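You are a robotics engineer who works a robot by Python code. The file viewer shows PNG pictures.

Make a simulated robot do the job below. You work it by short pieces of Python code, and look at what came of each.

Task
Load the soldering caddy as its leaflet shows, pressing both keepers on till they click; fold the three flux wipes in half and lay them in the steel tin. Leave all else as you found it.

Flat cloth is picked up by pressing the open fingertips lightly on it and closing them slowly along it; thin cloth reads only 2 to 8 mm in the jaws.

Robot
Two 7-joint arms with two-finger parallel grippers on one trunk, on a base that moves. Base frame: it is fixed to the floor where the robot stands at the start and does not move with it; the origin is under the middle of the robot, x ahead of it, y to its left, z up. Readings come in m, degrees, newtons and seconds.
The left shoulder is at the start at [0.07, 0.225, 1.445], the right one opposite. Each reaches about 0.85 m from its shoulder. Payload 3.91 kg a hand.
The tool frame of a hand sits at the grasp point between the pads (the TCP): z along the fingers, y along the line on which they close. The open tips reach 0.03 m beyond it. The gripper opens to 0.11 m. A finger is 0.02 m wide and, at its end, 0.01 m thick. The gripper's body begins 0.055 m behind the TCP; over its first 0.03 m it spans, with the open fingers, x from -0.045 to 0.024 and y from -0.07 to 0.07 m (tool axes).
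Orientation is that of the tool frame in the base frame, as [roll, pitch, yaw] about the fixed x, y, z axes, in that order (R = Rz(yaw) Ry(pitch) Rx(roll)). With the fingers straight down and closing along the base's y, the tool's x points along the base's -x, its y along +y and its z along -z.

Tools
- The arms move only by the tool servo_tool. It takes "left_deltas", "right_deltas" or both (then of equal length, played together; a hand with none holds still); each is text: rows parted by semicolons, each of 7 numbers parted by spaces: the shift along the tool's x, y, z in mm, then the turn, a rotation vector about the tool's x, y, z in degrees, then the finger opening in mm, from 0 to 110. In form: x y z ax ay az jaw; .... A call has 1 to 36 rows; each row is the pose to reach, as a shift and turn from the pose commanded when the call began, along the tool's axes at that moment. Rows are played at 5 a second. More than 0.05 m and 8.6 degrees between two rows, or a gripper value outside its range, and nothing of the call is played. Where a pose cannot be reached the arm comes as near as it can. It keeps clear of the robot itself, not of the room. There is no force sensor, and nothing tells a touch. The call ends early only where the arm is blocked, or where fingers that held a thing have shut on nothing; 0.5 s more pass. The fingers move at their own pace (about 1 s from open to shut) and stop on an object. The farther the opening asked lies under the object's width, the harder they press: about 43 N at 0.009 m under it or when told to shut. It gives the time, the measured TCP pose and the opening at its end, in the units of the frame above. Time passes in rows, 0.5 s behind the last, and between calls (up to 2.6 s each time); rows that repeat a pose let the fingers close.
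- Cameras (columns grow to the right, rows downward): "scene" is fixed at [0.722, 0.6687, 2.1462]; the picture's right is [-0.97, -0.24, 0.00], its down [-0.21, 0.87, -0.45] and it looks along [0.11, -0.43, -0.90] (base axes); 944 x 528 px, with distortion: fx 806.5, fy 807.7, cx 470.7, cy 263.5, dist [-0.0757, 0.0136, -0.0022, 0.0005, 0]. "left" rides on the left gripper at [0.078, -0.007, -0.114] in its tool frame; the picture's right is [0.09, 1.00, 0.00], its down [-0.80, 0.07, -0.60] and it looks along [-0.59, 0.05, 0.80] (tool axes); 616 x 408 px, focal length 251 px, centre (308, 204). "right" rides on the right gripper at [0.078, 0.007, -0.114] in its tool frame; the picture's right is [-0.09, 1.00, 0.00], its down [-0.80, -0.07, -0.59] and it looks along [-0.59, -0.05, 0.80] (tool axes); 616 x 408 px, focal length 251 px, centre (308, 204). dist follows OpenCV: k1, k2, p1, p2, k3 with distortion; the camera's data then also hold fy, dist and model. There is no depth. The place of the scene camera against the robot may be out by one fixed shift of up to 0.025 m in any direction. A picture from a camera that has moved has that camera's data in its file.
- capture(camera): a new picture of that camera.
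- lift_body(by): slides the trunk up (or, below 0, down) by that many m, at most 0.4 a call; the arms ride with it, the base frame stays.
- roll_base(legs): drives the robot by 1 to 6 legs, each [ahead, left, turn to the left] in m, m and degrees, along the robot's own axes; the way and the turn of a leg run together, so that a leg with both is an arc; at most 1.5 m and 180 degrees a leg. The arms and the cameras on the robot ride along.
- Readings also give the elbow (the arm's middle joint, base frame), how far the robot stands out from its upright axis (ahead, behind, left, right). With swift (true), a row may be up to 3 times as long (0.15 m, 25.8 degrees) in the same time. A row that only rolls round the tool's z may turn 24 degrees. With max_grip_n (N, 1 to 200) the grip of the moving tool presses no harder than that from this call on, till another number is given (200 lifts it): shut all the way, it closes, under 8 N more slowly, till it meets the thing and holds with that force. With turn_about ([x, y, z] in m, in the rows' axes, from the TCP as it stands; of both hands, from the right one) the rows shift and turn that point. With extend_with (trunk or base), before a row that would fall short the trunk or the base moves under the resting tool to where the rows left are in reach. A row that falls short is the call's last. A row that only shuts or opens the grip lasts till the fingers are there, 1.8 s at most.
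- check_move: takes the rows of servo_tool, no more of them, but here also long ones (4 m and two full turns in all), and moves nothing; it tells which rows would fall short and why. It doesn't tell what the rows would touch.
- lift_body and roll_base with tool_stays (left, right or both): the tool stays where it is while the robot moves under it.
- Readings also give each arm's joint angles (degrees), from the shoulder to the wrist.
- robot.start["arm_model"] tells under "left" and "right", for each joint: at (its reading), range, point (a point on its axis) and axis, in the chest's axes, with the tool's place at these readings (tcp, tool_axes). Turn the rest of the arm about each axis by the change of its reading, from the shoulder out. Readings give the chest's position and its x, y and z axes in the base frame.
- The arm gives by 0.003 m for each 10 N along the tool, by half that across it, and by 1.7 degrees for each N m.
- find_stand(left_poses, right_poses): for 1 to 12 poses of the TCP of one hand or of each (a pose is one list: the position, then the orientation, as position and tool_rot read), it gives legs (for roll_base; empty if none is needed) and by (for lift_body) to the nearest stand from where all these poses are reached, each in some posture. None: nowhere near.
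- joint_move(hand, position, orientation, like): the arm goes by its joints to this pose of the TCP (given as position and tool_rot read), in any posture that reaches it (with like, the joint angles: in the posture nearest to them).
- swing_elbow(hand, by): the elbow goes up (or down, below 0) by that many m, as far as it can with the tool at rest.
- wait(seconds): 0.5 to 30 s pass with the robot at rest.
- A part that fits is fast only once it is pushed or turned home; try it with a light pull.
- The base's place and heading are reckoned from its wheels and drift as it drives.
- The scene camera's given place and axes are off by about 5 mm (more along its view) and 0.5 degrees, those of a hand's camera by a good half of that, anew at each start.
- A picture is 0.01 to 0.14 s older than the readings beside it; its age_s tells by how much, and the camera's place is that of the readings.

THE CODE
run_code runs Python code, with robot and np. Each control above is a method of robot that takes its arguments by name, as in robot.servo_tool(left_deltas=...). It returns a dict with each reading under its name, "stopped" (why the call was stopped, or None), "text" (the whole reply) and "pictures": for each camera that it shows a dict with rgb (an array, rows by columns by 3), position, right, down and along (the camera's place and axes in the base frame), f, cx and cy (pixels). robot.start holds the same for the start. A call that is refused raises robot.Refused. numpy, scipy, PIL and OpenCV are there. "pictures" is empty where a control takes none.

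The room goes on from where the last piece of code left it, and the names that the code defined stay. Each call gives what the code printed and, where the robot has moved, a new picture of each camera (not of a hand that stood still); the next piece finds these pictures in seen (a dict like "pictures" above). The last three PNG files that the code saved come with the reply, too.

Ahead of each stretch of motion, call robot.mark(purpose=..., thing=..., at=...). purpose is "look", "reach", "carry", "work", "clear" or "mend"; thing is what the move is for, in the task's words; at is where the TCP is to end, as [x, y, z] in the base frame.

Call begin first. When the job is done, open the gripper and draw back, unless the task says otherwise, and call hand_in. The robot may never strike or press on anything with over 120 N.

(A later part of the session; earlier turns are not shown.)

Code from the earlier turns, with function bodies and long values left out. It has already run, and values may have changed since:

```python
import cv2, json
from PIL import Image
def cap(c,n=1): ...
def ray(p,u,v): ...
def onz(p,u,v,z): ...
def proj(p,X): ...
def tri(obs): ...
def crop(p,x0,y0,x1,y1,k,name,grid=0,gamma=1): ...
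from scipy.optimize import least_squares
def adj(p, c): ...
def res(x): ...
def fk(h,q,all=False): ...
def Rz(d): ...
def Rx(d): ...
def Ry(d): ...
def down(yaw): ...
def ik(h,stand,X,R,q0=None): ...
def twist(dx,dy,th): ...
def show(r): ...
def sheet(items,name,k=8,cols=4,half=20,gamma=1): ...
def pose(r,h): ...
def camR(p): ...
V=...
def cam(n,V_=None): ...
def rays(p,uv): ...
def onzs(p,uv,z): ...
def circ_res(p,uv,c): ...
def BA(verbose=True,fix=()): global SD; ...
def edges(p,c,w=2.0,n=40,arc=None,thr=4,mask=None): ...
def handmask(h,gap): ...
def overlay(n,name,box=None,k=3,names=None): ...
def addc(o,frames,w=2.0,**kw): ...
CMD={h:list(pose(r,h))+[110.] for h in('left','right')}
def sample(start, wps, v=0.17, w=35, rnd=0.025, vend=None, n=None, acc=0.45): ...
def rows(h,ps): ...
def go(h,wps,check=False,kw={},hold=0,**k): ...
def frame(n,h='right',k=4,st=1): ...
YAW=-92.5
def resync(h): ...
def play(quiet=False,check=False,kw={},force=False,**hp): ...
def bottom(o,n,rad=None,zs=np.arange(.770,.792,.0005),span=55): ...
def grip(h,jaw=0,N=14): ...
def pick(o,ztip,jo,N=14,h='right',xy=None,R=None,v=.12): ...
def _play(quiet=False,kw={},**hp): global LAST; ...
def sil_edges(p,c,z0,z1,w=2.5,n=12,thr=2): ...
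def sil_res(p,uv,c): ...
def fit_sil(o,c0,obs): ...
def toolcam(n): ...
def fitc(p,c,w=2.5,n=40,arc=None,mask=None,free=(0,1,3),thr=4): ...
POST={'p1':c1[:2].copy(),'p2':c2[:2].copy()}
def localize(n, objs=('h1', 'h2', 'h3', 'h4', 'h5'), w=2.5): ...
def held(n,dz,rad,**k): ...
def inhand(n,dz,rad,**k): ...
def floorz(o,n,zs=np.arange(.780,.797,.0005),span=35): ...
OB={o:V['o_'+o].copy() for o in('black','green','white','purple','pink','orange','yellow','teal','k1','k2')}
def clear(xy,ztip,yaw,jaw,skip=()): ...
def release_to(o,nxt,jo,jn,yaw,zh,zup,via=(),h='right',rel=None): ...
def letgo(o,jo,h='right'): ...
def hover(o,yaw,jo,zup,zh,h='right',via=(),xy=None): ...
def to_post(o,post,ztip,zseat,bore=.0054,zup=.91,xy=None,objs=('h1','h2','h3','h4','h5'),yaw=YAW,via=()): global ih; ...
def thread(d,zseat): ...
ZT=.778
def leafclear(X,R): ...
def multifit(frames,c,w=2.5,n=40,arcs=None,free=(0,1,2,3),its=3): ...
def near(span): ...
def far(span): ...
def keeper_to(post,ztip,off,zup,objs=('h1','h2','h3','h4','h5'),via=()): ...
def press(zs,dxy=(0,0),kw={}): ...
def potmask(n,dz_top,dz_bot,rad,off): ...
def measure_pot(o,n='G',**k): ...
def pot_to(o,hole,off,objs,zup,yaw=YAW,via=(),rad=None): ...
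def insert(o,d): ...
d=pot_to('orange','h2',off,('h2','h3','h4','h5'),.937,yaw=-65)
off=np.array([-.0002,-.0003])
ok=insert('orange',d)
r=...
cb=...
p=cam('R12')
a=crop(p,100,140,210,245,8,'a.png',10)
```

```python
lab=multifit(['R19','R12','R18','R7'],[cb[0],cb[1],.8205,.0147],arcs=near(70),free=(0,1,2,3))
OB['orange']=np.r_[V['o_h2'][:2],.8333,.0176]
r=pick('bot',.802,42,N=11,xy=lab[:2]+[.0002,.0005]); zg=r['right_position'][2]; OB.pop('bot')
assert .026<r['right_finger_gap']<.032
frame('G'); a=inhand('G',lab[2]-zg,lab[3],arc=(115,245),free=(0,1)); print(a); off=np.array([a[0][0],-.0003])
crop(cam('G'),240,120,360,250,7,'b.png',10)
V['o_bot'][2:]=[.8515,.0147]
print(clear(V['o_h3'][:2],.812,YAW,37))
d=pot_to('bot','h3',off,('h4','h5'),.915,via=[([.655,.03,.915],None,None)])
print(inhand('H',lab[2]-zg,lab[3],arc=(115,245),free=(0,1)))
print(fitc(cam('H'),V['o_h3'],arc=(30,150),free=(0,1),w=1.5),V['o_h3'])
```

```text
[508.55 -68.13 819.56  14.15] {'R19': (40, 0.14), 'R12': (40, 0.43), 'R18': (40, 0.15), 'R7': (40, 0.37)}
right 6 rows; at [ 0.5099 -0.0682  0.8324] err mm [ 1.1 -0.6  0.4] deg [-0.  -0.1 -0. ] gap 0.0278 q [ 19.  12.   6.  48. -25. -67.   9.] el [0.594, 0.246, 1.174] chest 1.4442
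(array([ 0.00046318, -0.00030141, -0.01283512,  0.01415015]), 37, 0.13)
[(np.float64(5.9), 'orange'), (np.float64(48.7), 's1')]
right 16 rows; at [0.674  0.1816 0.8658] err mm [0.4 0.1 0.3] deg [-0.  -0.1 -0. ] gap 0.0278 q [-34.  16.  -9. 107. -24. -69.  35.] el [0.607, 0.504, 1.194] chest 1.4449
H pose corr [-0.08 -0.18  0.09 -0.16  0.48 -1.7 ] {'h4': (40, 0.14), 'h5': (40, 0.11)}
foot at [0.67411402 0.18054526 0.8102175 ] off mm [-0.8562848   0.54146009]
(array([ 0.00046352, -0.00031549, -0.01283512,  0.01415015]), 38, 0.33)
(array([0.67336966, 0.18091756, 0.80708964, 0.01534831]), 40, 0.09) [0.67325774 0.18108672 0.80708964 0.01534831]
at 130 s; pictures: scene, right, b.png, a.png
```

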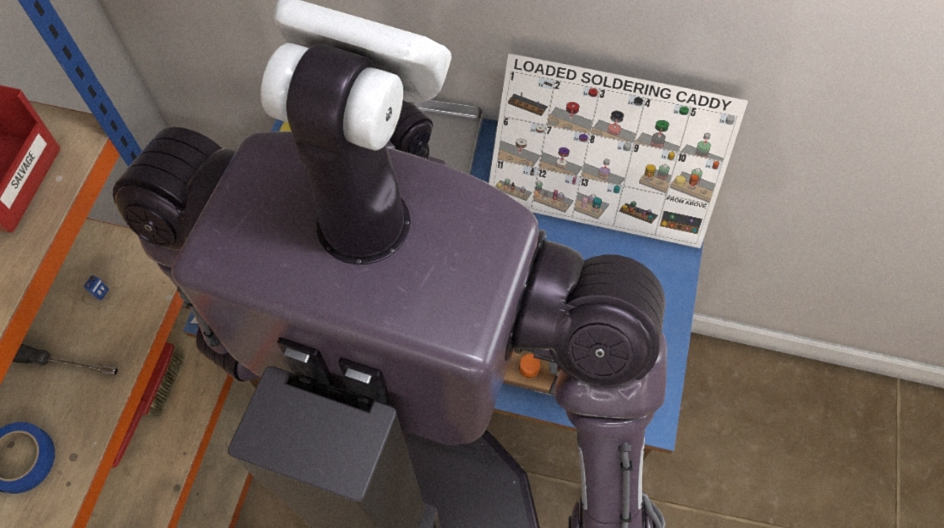

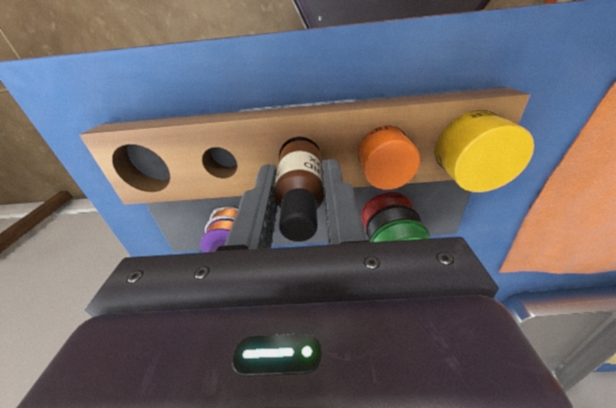

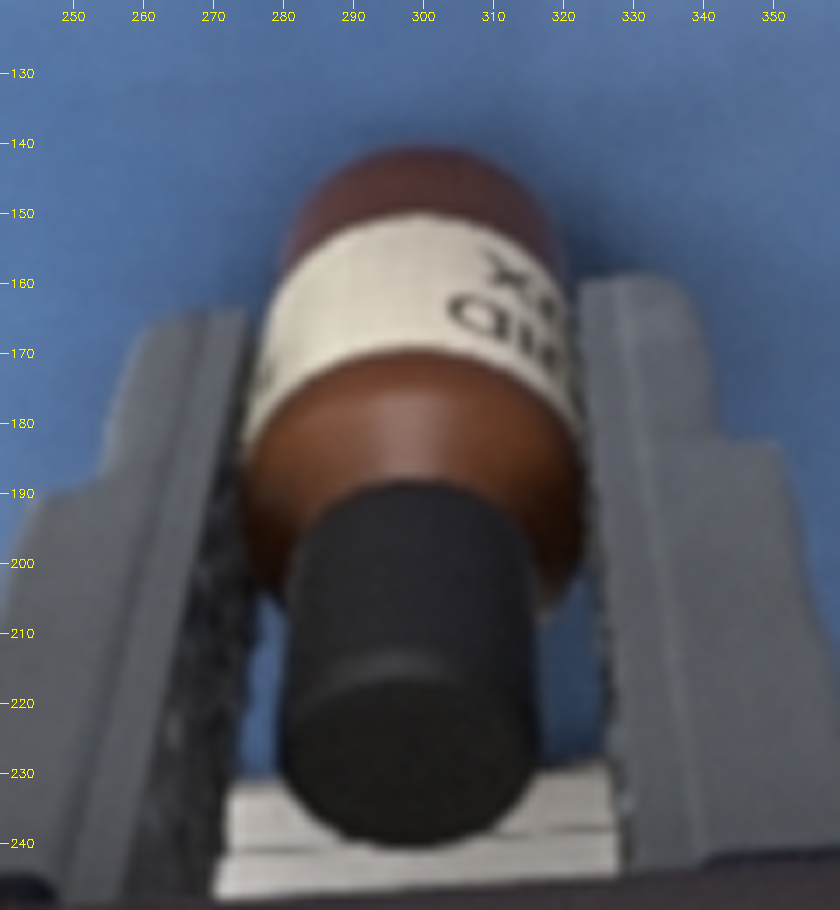

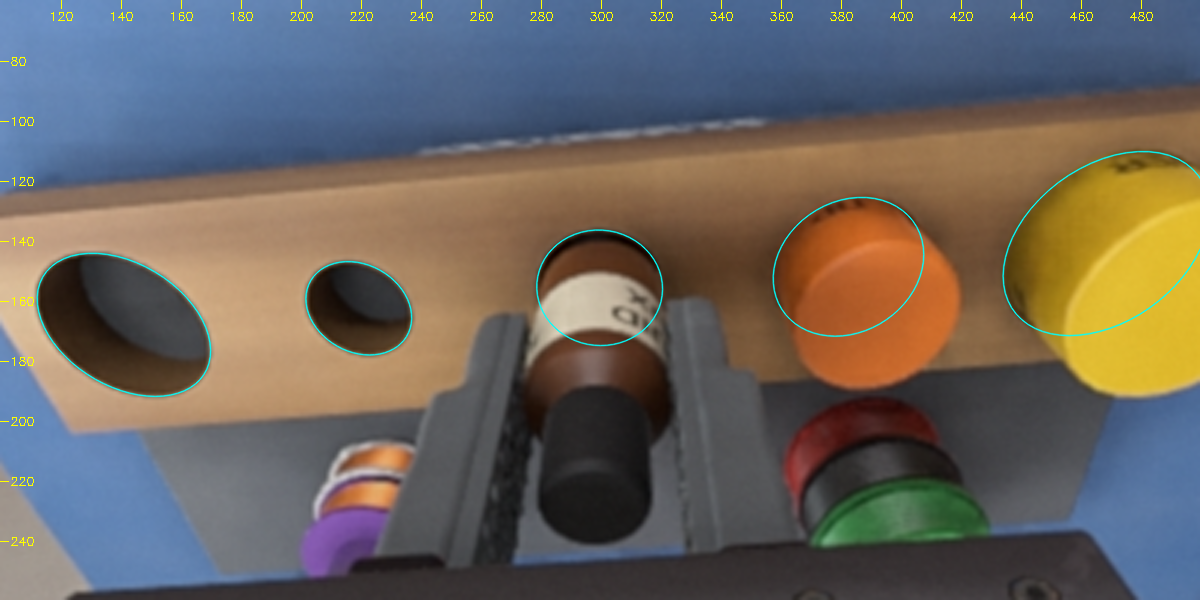

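```python
r=thread(np.array([-.0006,.0004]),zg+.0092); e=r['right_position'][2]-(zg+.0098)
frame('I',k=2); a=inhand('I',lab[2]-zg,lab[3],arc=(115,245),free=(0,1)); print(e,a); crop(cam('I'),220,100,380,260,6,'b.png',10)
if abs(e)<.0015 and np.linalg.norm(a[0][:2]-off)<.0013:
    letgo('bot',37); OB['bot']=np.r_[V['o_h3'][:2],.8615,.0147]
    r=hover('pink',YAW,40,.912,.895,xy=V['o_pink'][:2])
    frame('R20'); localize('R20',('h5','h4','pink'))
    print(fitc(cam('R20'),V['o_pink']),V['o_pink'])
```

```text
right 6 rows; at [0.6733 0.1817 0.8419] err mm [ 0.3 -0.2  0.3] deg [-0.  -0.2 -0. ] gap 0.0278 q [-31.  18. -12. 102. -21. -66.  35.] el [0.6, 0.494, 1.19] chest 1.4449
-0.000300000000000078 (array([ 0.00046559, -0.00031056, -0.01283512,  0.01415015]), 38, 0.31)
right 1 rows; at [0.6736 0.1821 0.8414] err mm [ 0.6  0.2 -0.2] deg [ 0.1 -0.2 -0. ] gap 0.0368 q [-31.  18. -12. 102. -21. -66.  35.] el [0.6, 0.494, 1.19] chest 1.4449
right 10 rows; at [0.6036 0.0421 0.8947] err mm [ 0.5 -0.2 -0.3] deg [ 0.   0.2 -0. ] gap 0.04 q [-10.   3.   8.  93. -35. -82.  23.] el [0.654, 0.385, 1.147] chest 1.445
R20 pose corr [-0.14 -0.3   0.86  0.15 -0.02  0.01] {'pink': (38, 0.48)}
(array([0.60304649, 0.04229102, 0.84721075, 0.01247698]), 38, 0.47) [0.60305086 0.04228597 0.84721075 0.01244819]
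at 135 s; pictures: scene, right, b.png
```

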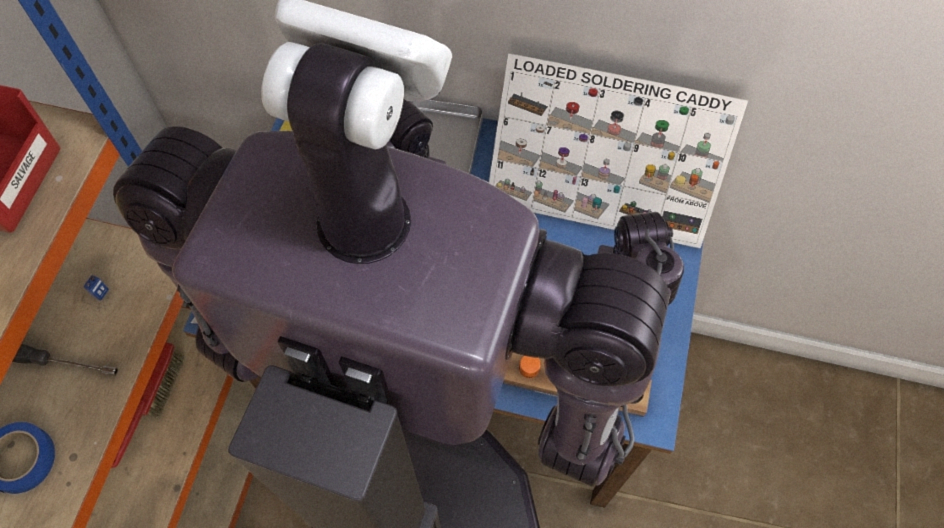

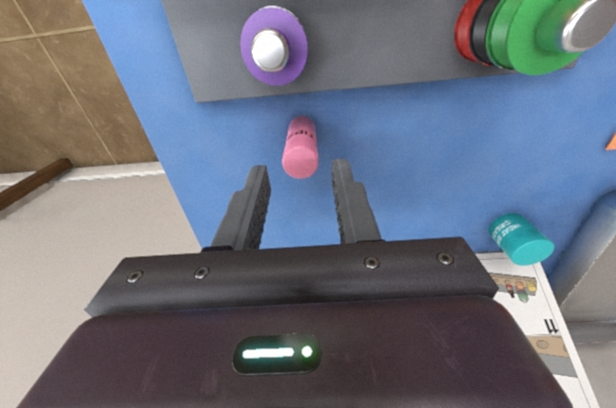

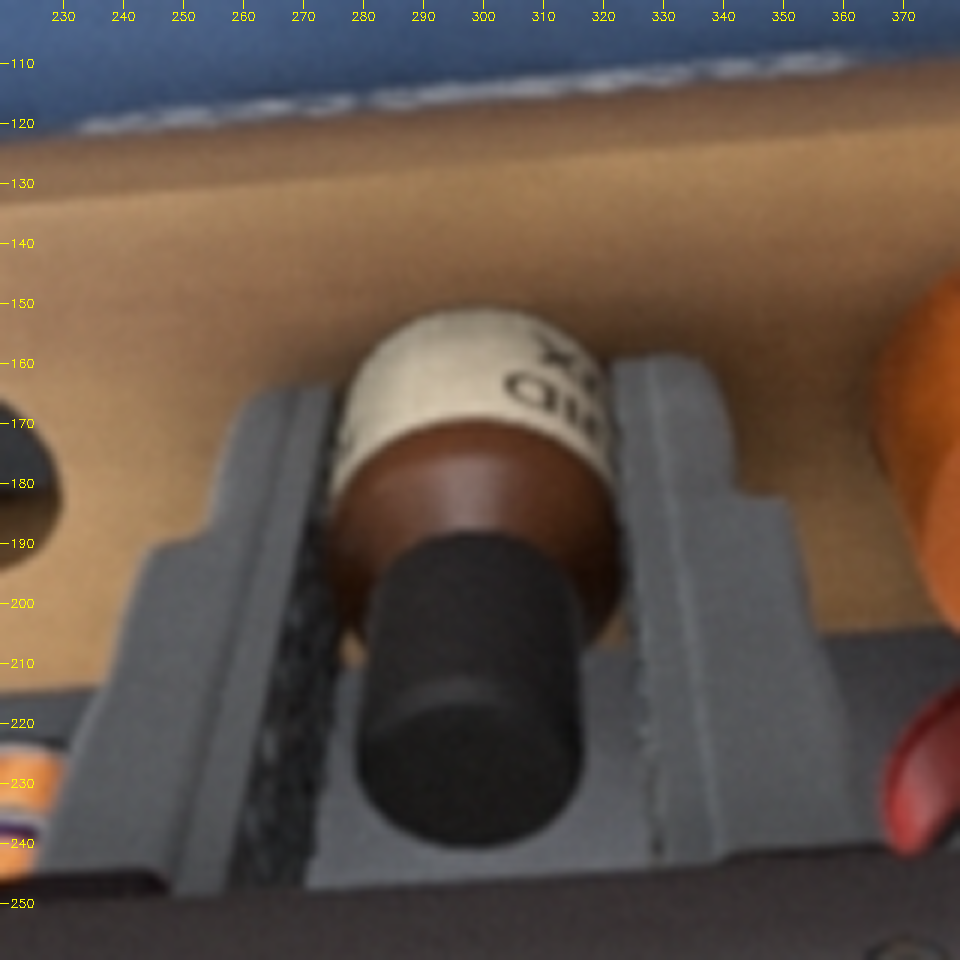

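```python
r=pick('pink',.810,38,N=10,xy=V['o_pink'][:2]); zg=r['right_position'][2]; OB.pop('pink')
assert .021<r['right_finger_gap']<.027
frame('G'); off=measure_pot('pink'); off[1]=-.0003
d=pot_to('pink','h4',off,('h5',),.922)
measure_pot('pink','H')
hh=fitc(cam('H'),V['o_h4'],arc=(30,150),free=(0,1),w=1.5); print(hh,V['o_h4'])
```

```text
right 6 rows; at [0.6038 0.0415 0.8403] err mm [ 0.7 -0.8  0.3] deg [-0.1 -0.1  0. ] gap 0.0241 q [ -8.   8.   2.  82. -29. -72.  23.] el [0.628, 0.376, 1.148] chest 1.4449
in hand [ 0.53 -0.3   6.91 12.34] (32, 0.75)
right 11 rows; at [0.6135 0.1842 0.8739] err mm [-0.2  0.1  0.3] deg [-0.1  0.  -0. ] gap 0.0241 q [-35.   9.   7. 108. -34. -70.  26.] el [0.643, 0.511, 1.192] chest 1.4449
H pose corr [ 0.03  0.16  0.44  0.03  0.06 -0.03] {'h5': (40, 0.1)}
foot at [0.61364665 0.18248337 0.81024021] off mm [-0.22288256  1.12758046]
in hand [ 1.11 -0.04  6.91 12.27] (36, 0.85)
(array([0.61354321, 0.18326441, 0.80730546, 0.01280297]), 35, 0.06) [0.61342377 0.18361095 0.80730546 0.01280297]
at 140 s; pictures: scene, right, a.png
```

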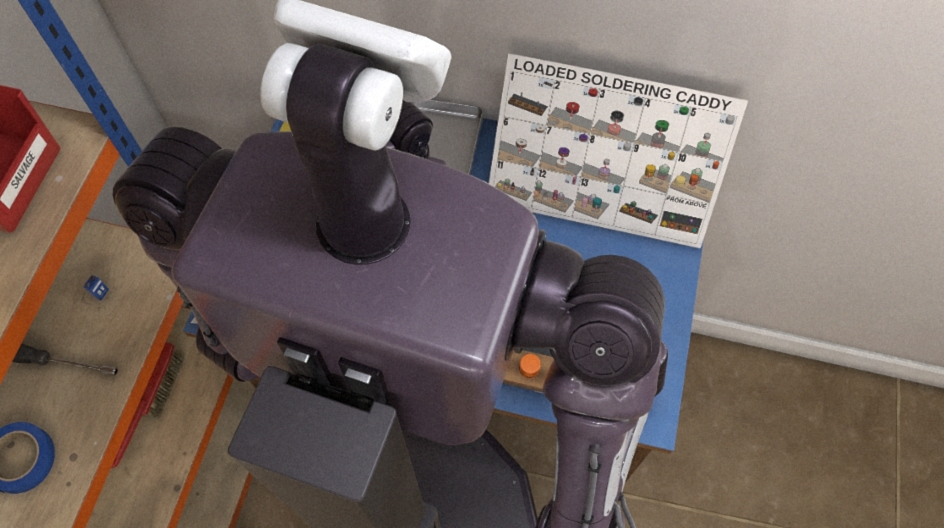

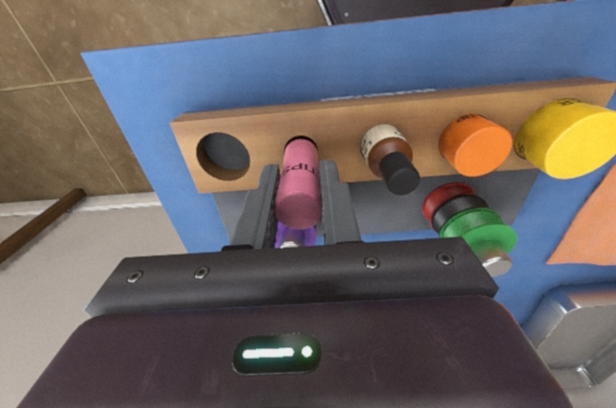

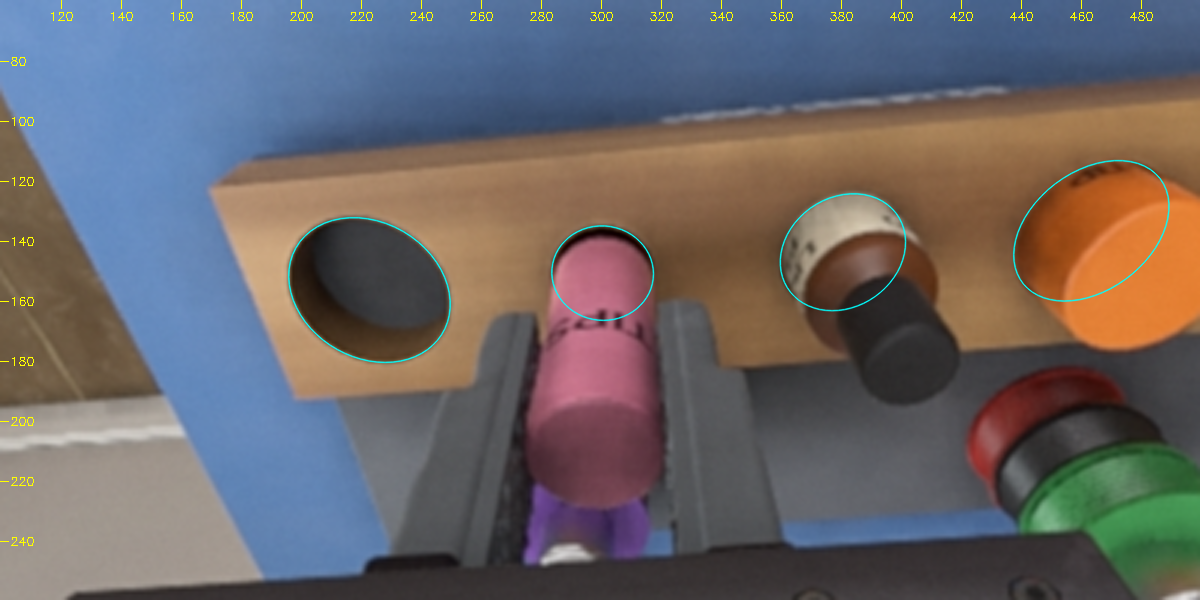

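```python
off=np.array([.0008,-.0002])
ok=insert('pink',np.array([-.0001,.0011]))
if ok:
    letgo('pink',33); OB['pink']=np.r_[V['o_h4'][:2],.857,.0125]
    r=hover('teal',YAW,54,.912,.88,xy=V['o_teal'][:2],via=[([.675,.05,.912],None,None)])
    frame('R21'); localize('R21',('teal',))
    print(play(check=True,right=sample(CMD['right'],[([.8266,-.1043,.832],None,None)])))
```

```text
right 6 rows; at [0.6137 0.1844 0.85  ] err mm [ 0.  -0.6  0.5] deg [-0.1  0.  -0. ] gap 0.0241 q [-34.  11.   4. 103. -29. -66.  26.] el [0.628, 0.506, 1.19] chest 1.4449
seat err mm -0.1 in hand [ 1.3  -0.04  6.91 12.34] (37, 0.84)
right 1 rows; at [0.6139 0.1849 0.8492] err mm [ 0.2 -0.1 -0.3] deg [-0.1 -0.1  0. ] gap 0.0331 q [-34.  11.   4. 103. -29. -66.  26.] el [0.628, 0.506, 1.19] chest 1.4448
right 16 rows; at [ 0.8282 -0.1043  0.8808] err mm [1.6 0.  0.8] deg [-0.3  0.1  0.2] gap 0.0542 q [ 23.  -7. -27.  53. -16. -75.  38.] el [0.699, 0.217, 1.178] chest 1.4448
R21 pose corr [-0.55 -0.43 -0.6   0.11 -0.36 -0.14] {'teal': (38, 0.61)}
every row is in reach
at 147 s; pictures: scene, right, b.png
```

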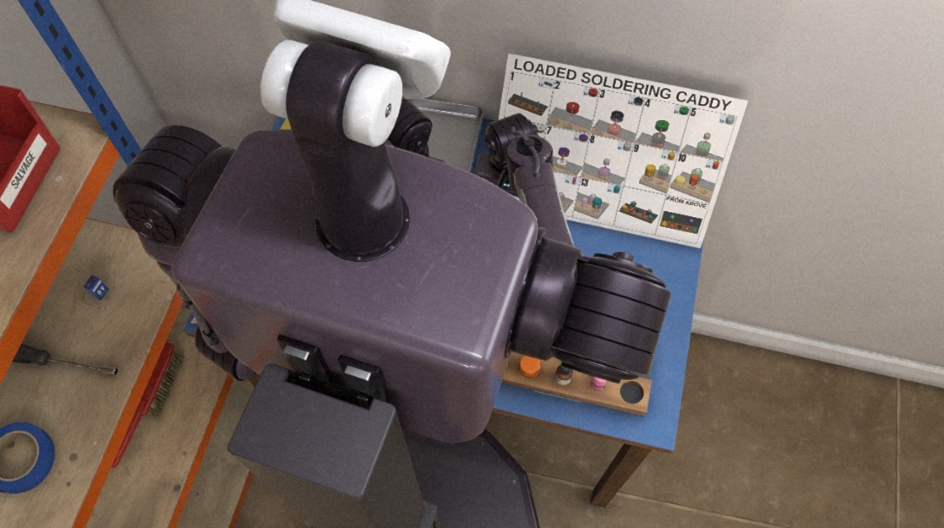

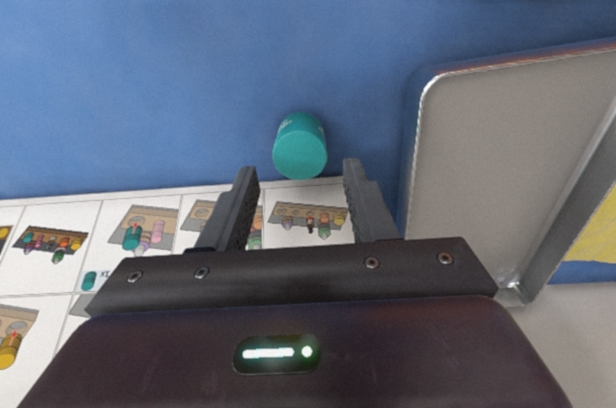

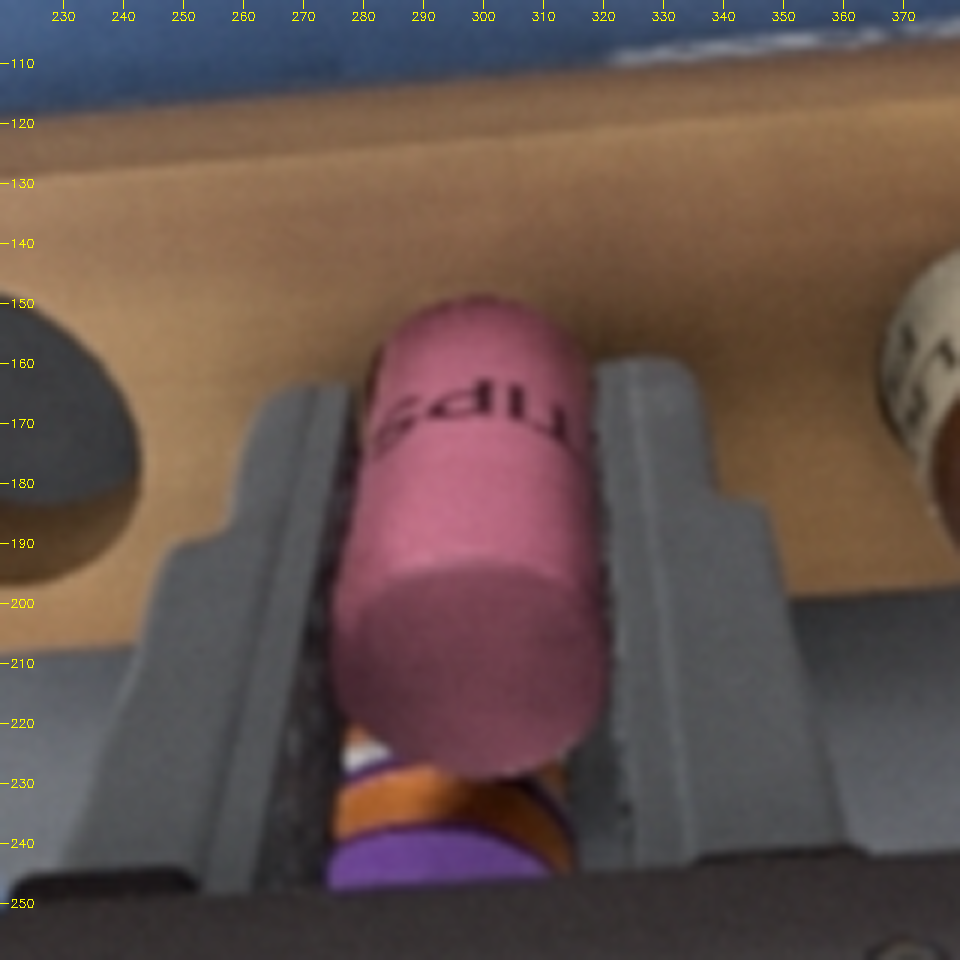

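```python
r=pick('teal',.802,52,N=11,xy=V['o_teal'][:2]-[.001,0]); zg=r['right_position'][2]; OB.pop('teal')
assert .036<r['right_finger_gap']<.042
frame('G'); off=measure_pot('teal'); off[1]=-.0003
print(clear(V['o_h5'][:2],.812,YAW,48))
H=V['o_h5']; t=H[:2]-(Rz(YAW)@np.r_[off,0])[:2]+[0,.0005]; X=CMD['right'][0]
robot.mark(purpose='carry',thing='teal pot',at=[float(t[0]),float(t[1]),float(zg+.01)])
go('right',[([X[0],X[1]+.005,.885],None,None),([.56,.075,.912],None,None),([t[0],t[1],.912],None,None),([t[0],t[1],H[2]+zg-ZT+.004],None,None)],rnd=.02,acc=.35)
frame('H'); off2=measure_pot('teal','H')
hh=fitc(cam('H'),V['o_h5'],arc=(30,150),free=(0,1),w=2); print(hh,V['o_h5'])
p=cam('H'); q=toolcam('H'); Xk=p['position']+camR(p)@camR(q).T@(np.r_[off,ZT-zg]-q['position']); d=hh[0][:2]-Xk[:2]; print(Xk,d*1000)
overlay('H','a.png',(200,90,420,260),5,names=['h5'])
```

```text
right 6 rows; at [ 0.8268 -0.1044  0.8322] err mm [ 1.2 -0.1  0.2] deg [ 0.2 -0.   0.3] gap 0.0391 q [ 28.  -9. -28.  36. -13. -65.  35.] el [0.709, 0.192, 1.193] chest 1.4448
in hand [ 1.13 -0.25 -9.2  19.95] (33, 0.7)
[(np.float64(5.1), 'pink'), (np.float64(40.0), 's2')]
right 19 rows; at [0.5542 0.1868 0.8665] err mm [-0.  -1.   0.6] deg [ 0.2 -0.1  0.3] gap 0.0391 q [-31.   3.  21. 102. -40. -69.  17.] el [0.664, 0.493, 1.18] chest 1.4453
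in hand [ 0.89 -0.34 -9.2  19.96] (36, 0.75)
(array([0.55354968, 0.18601607, 0.80769365, 0.02016864]), 37, 0.56) [0.55386496 0.18614082 0.80769365 0.02016864]
[0.55437098 0.18480468 0.81092897] [-0.82129488  1.21139513]
at 154 s; pictures: scene, right, a.png
```

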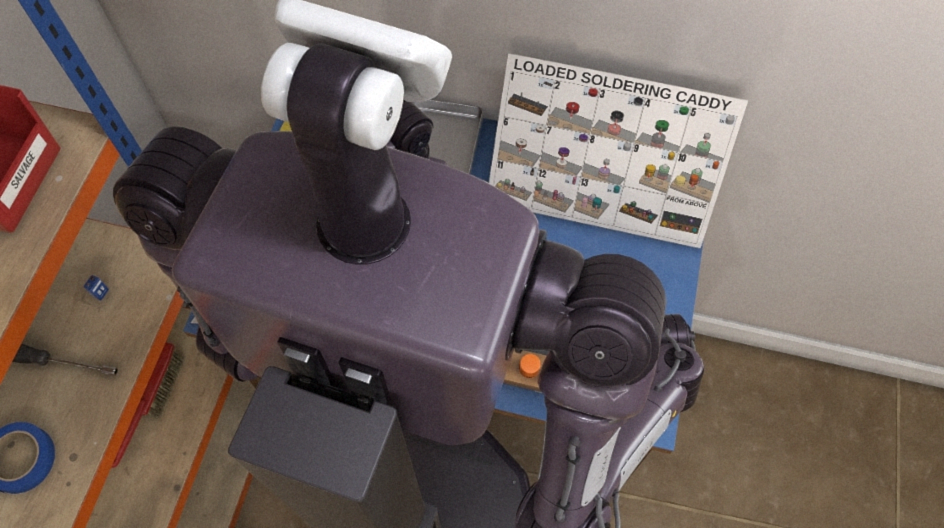

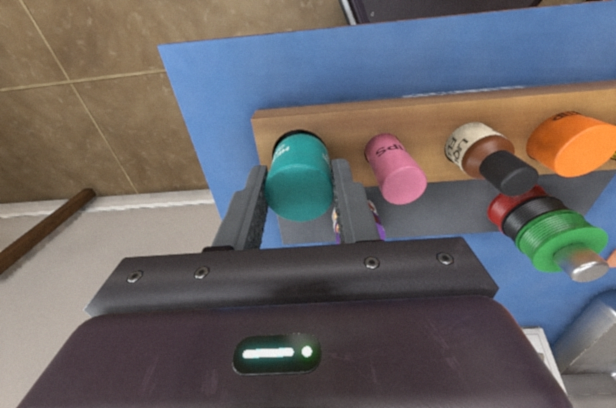

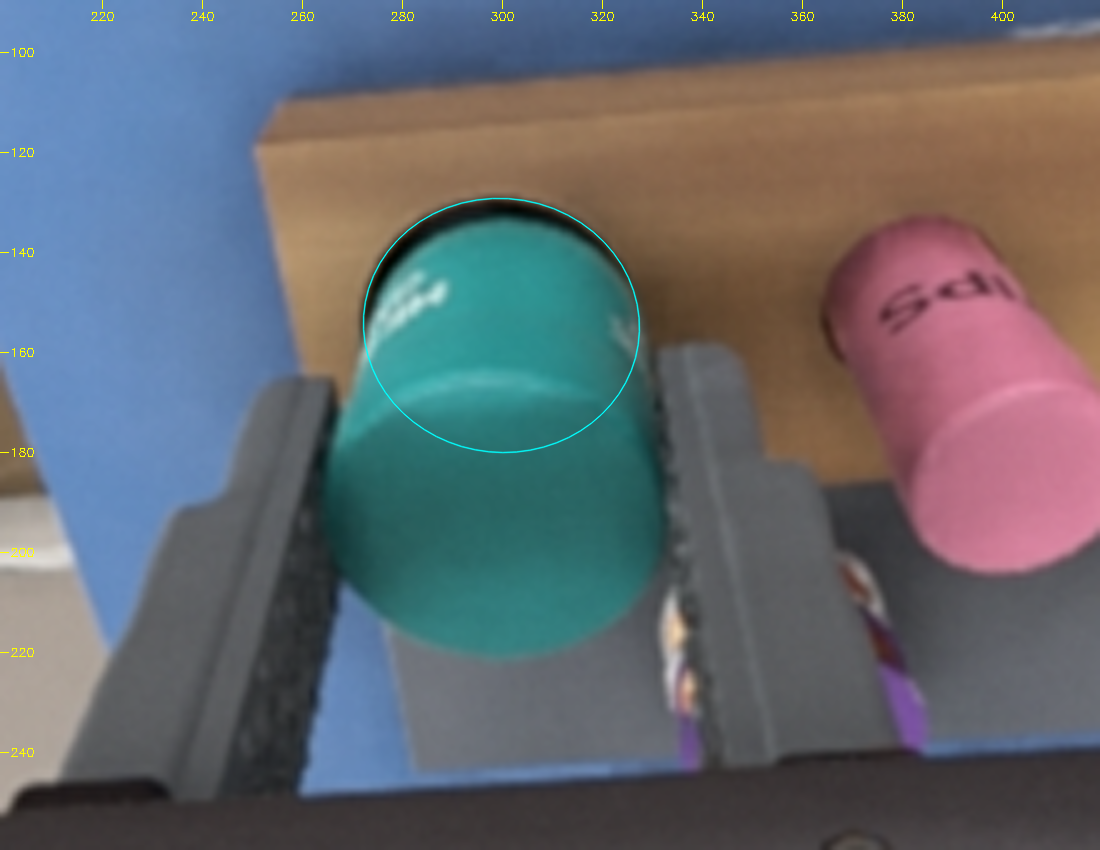

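```python
off=np.array([.001,-.0003])
ok=insert('teal',np.array([-.0009,.0012]))
if ok: letgo('teal',47)
# map of the wipes, tin, wall and rack in today's frame
S=cam('S0')
def P_(uv,z): return np.round(onz(S,*uv,z),3)
for n,uv in dict(A=(674.5,449.5),far1=(183,331),far2=(292.5,80)).items(): print(n,P_(uv,ZT))
CL=dict(yellow=[(291,98),(385.5,119),(345,219.8),(245,195.5)],white=[(242,209),(342.7,234.3),(297,352),(190,322.5)],orange=[(358.7,235.2),(463.8,261.5),(426,383.5),(313,353)])
for n,c in CL.items(): print(n,[P_(uv,ZT+.003).tolist() for uv in c])
for k_ in('O2','O1','W2','W1','Y3','Y4'): print(k_,np.round(V['p_'+k_],4))
crop(cam('R21'),390,20,616,330,4,'a.png',20); crop(cam('R17'),370,110,616,330,4,'c.png',20);
```

```text
right 6 rows; at [0.5534 0.1882 0.8421] err mm [-0.1 -0.5  0.7] deg [ 0.2 -0.   0.3] gap 0.0391 q [-31.   6.  17.  98. -35. -65.  16.] el [0.648, 0.492, 1.18] chest 1.4454
seat err mm 0.1 in hand [ 1.15 -0.33 -9.2  20.12] (36, 0.72)
right 1 rows; at [0.5534 0.1888 0.8413] err mm [-0.1  0.1 -0.1] deg [ 0.2 -0.1  0.3] gap 0.047 q [-31.   7.  17.  98. -35. -65.  16.] el [0.648, 0.492, 1.18] chest 1.4453
A [0.465 0.263 0.778]
far1 [1.362 0.227 0.778]
far2 [ 1.338 -0.368  0.778]
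yellow [[1.325, -0.319, 0.781], [1.115, -0.305, 0.781], [1.132, -0.056, 0.781], [1.342, -0.07, 0.781]]
white [[1.338, -0.039, 0.781], [1.128, -0.025, 0.781], [1.144, 0.223, 0.781], [1.354, 0.209, 0.781]]
orange [[1.097, -0.029, 0.781], [0.889, -0.014, 0.781], [0.904, 0.233, 0.781], [1.115, 0.219, 0.781]]
O2 [ 0.8875 -0.0134  0.7817]
O1 [ 1.0962 -0.0264  0.7863]
W2 [ 1.1271 -0.023   0.784 ]
W1 [ 1.3368 -0.0381  0.783 ]
Y3 [ 1.1307 -0.0534  0.7854]
Y4 [ 1.3388 -0.0666  0.7887]
at 156 s; pictures: scene, right, b.png, a.png, c.png
```

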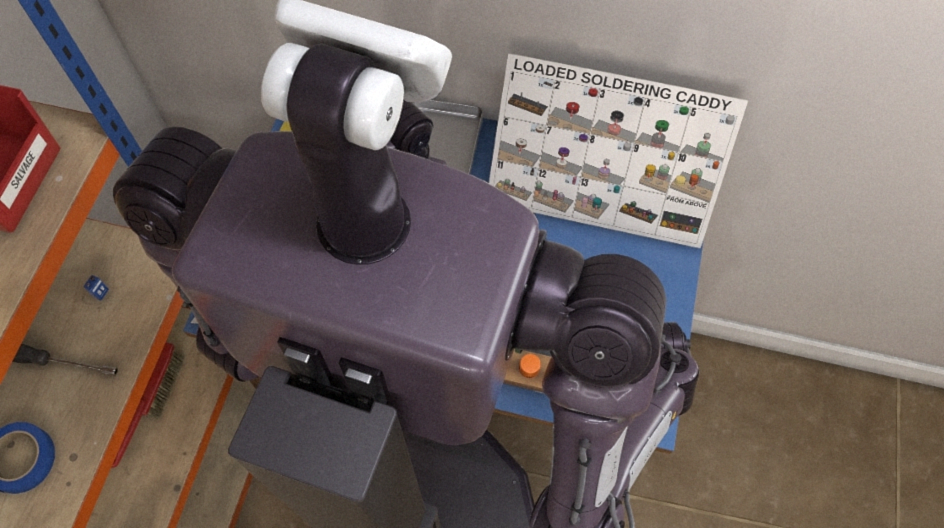

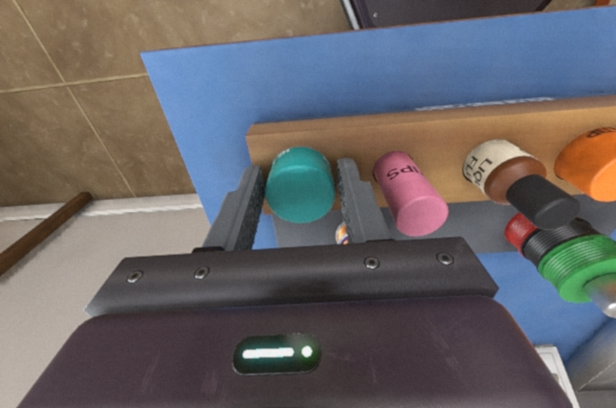

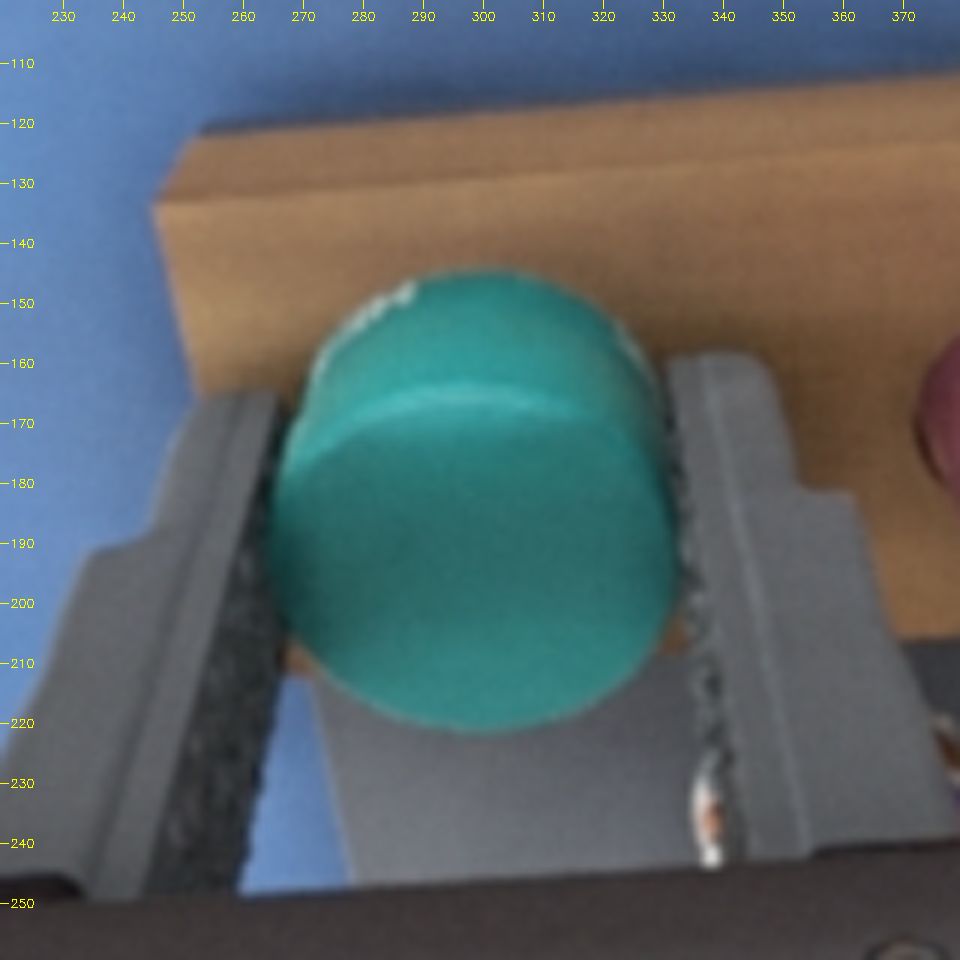

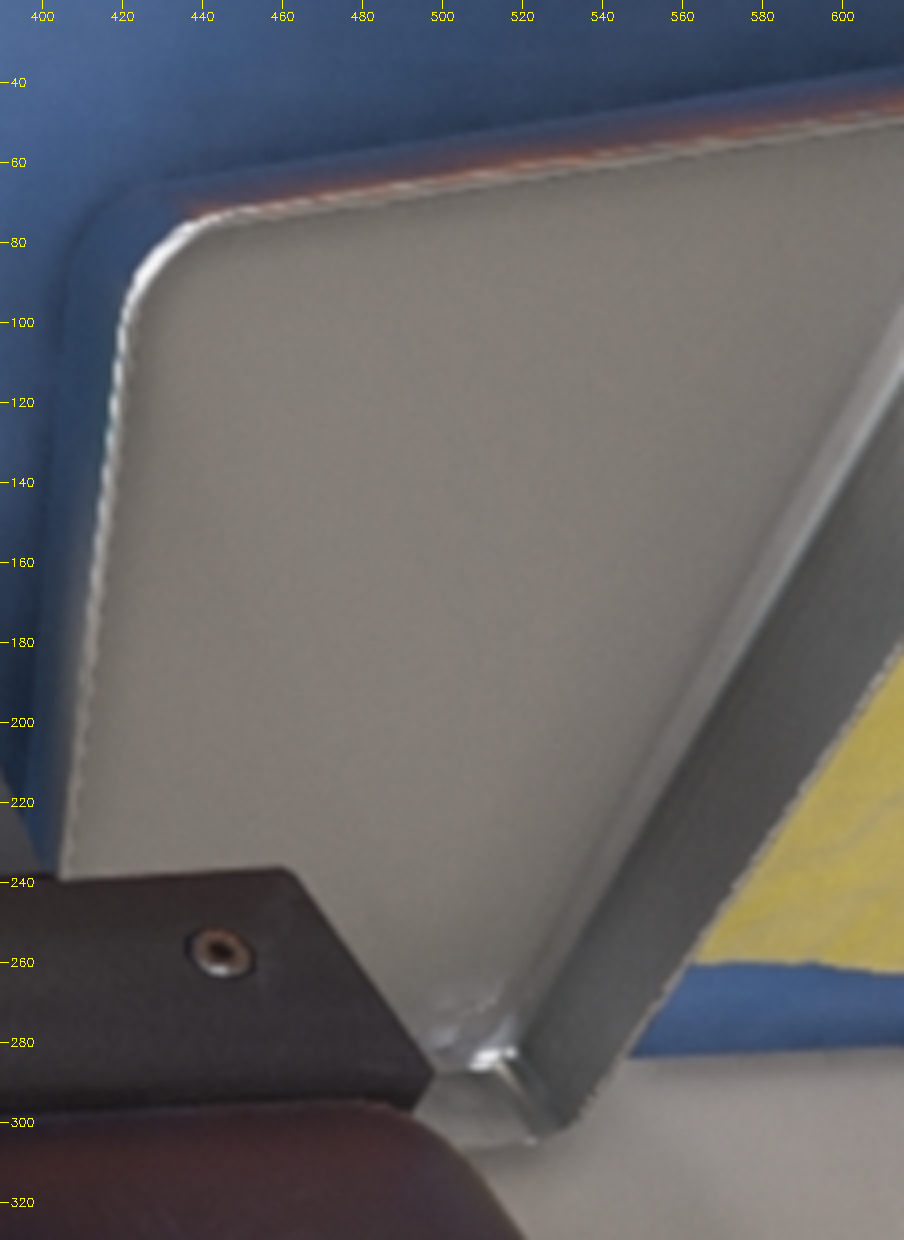

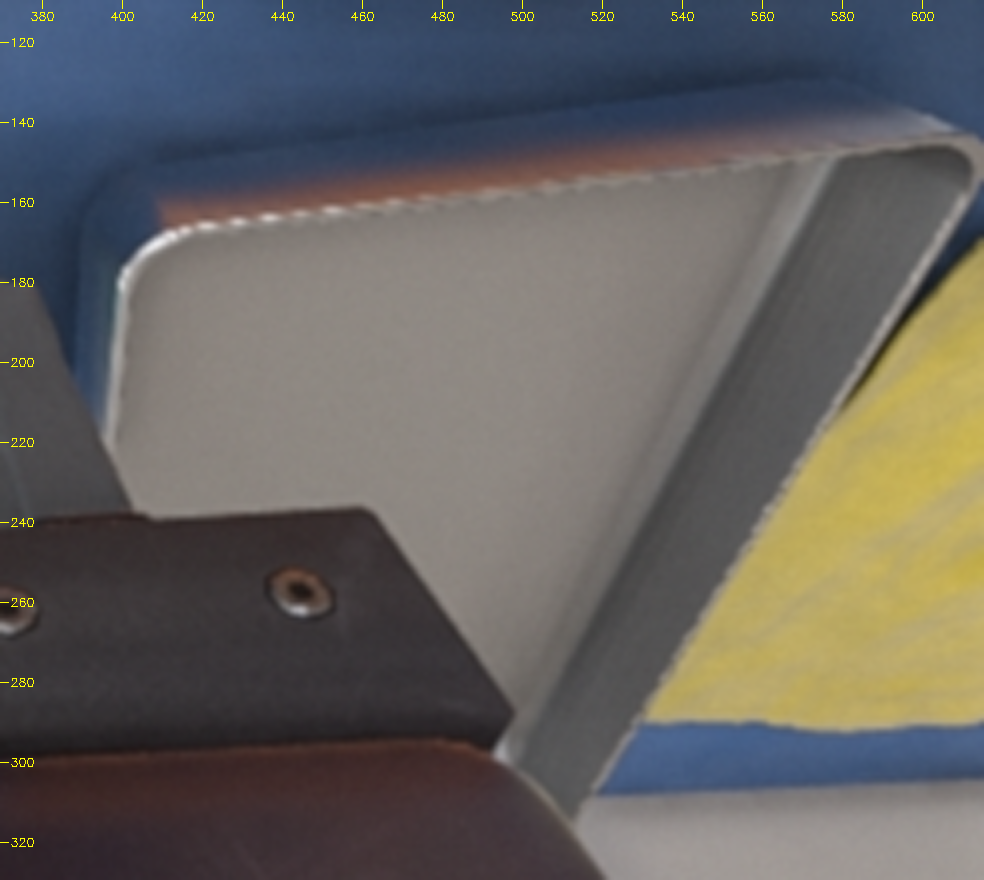

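```python
ob={'R17':dict(n=[(440,163.5),(560,149.5)],l=[(399,190),(396.5,215)],r=[(600,180),(530,290)]),
'R21':dict(n=[(470,69.5),(600,50)],l=[(419.5,110),(406,230)],r=[(600,205),(550,275)]),
'S0':dict(n=[(385,218.3),(440,226)],l=[(476,130),(462,200)],r=[(394,120),(375,195)],f=[(420,97.5),(465,104)]),
'L1':dict(n=[(300,153.5),(370,150.5)],l=[(280,175),(285,225)],r=[(388,165),(380,225)])}
def ft(x):
    out=[]
    for n,o in ob.items():
        for s_,uvs in o.items():
            q=(onzs(cam(n),uvs,x[5])[:,:2]-x[:2])@Rz(x[2])[:2,:2]
            out+=list({'n':q[:,1]-x[4]/2,'f':q[:,1]+x[4]/2,'l':q[:,0]+x[3]/2,'r':q[:,0]-x[3]/2}[s_])
    return np.array(out)*1000
s=least_squares(ft,[1,-.2,-2,.165,.29,.81]); TIN=s.x; print('tin',np.round(TIN,4),np.round(s.fun,1))
print('wall foot',[np.round(onz(cam(n),*uv,0),3) for n,uv in [('S0',(700,337)),('R2',(150,163)),('R2',(225,150)),('R1',(120,178)),('R20',(20,178)),('R20',(150,162))]])
S1_=dict(S,**{'rgb':seen['scene']['rgb']}); print([np.round(onz(S,*uv,0),3) for uv in[(700,337),(900,380),(225,226),(207,228)]])
crop(cam('S0'),0,0,330,528,2,'a.png',20); crop(cam('L1'),400,0,616,330,3,'b.png',20); crop(cam('R0'),480,150,616,408,4,'c.png',20);
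```

```text
tin [ 1.0017 -0.2065  1.471   0.1689  0.2894  0.8115] [ 0.1 -1.3 -0.1 -0.6  1.5  1.   0.3 -0.4 -0.2 -0.3  0.  -2.7  1.9 -0.
  2.3  0.3  1.1 -1.9 -0.2  0.2  0.6 -1.1  1.3 -2.9 -0.1  1.1]
wall foot [array([ 0.268, -0.3  ,  0.   ]), array([-0.213, -0.327, -0.   ]), array([ 0.133, -0.31 ,  0.   ]), array([-0.366, -0.282,  0.   ]), array([-0.775, -0.295,  0.   ]), array([-0.139, -0.295,  0.   ])]
[array([ 0.268, -0.3  ,  0.   ]), array([-0.304, -0.28 ,  0.   ]), array([ 1.718, -0.373,  0.   ]), array([ 1.77 , -0.355,  0.   ])]
at 156 s; pictures: a.png, b.png, c.png
```

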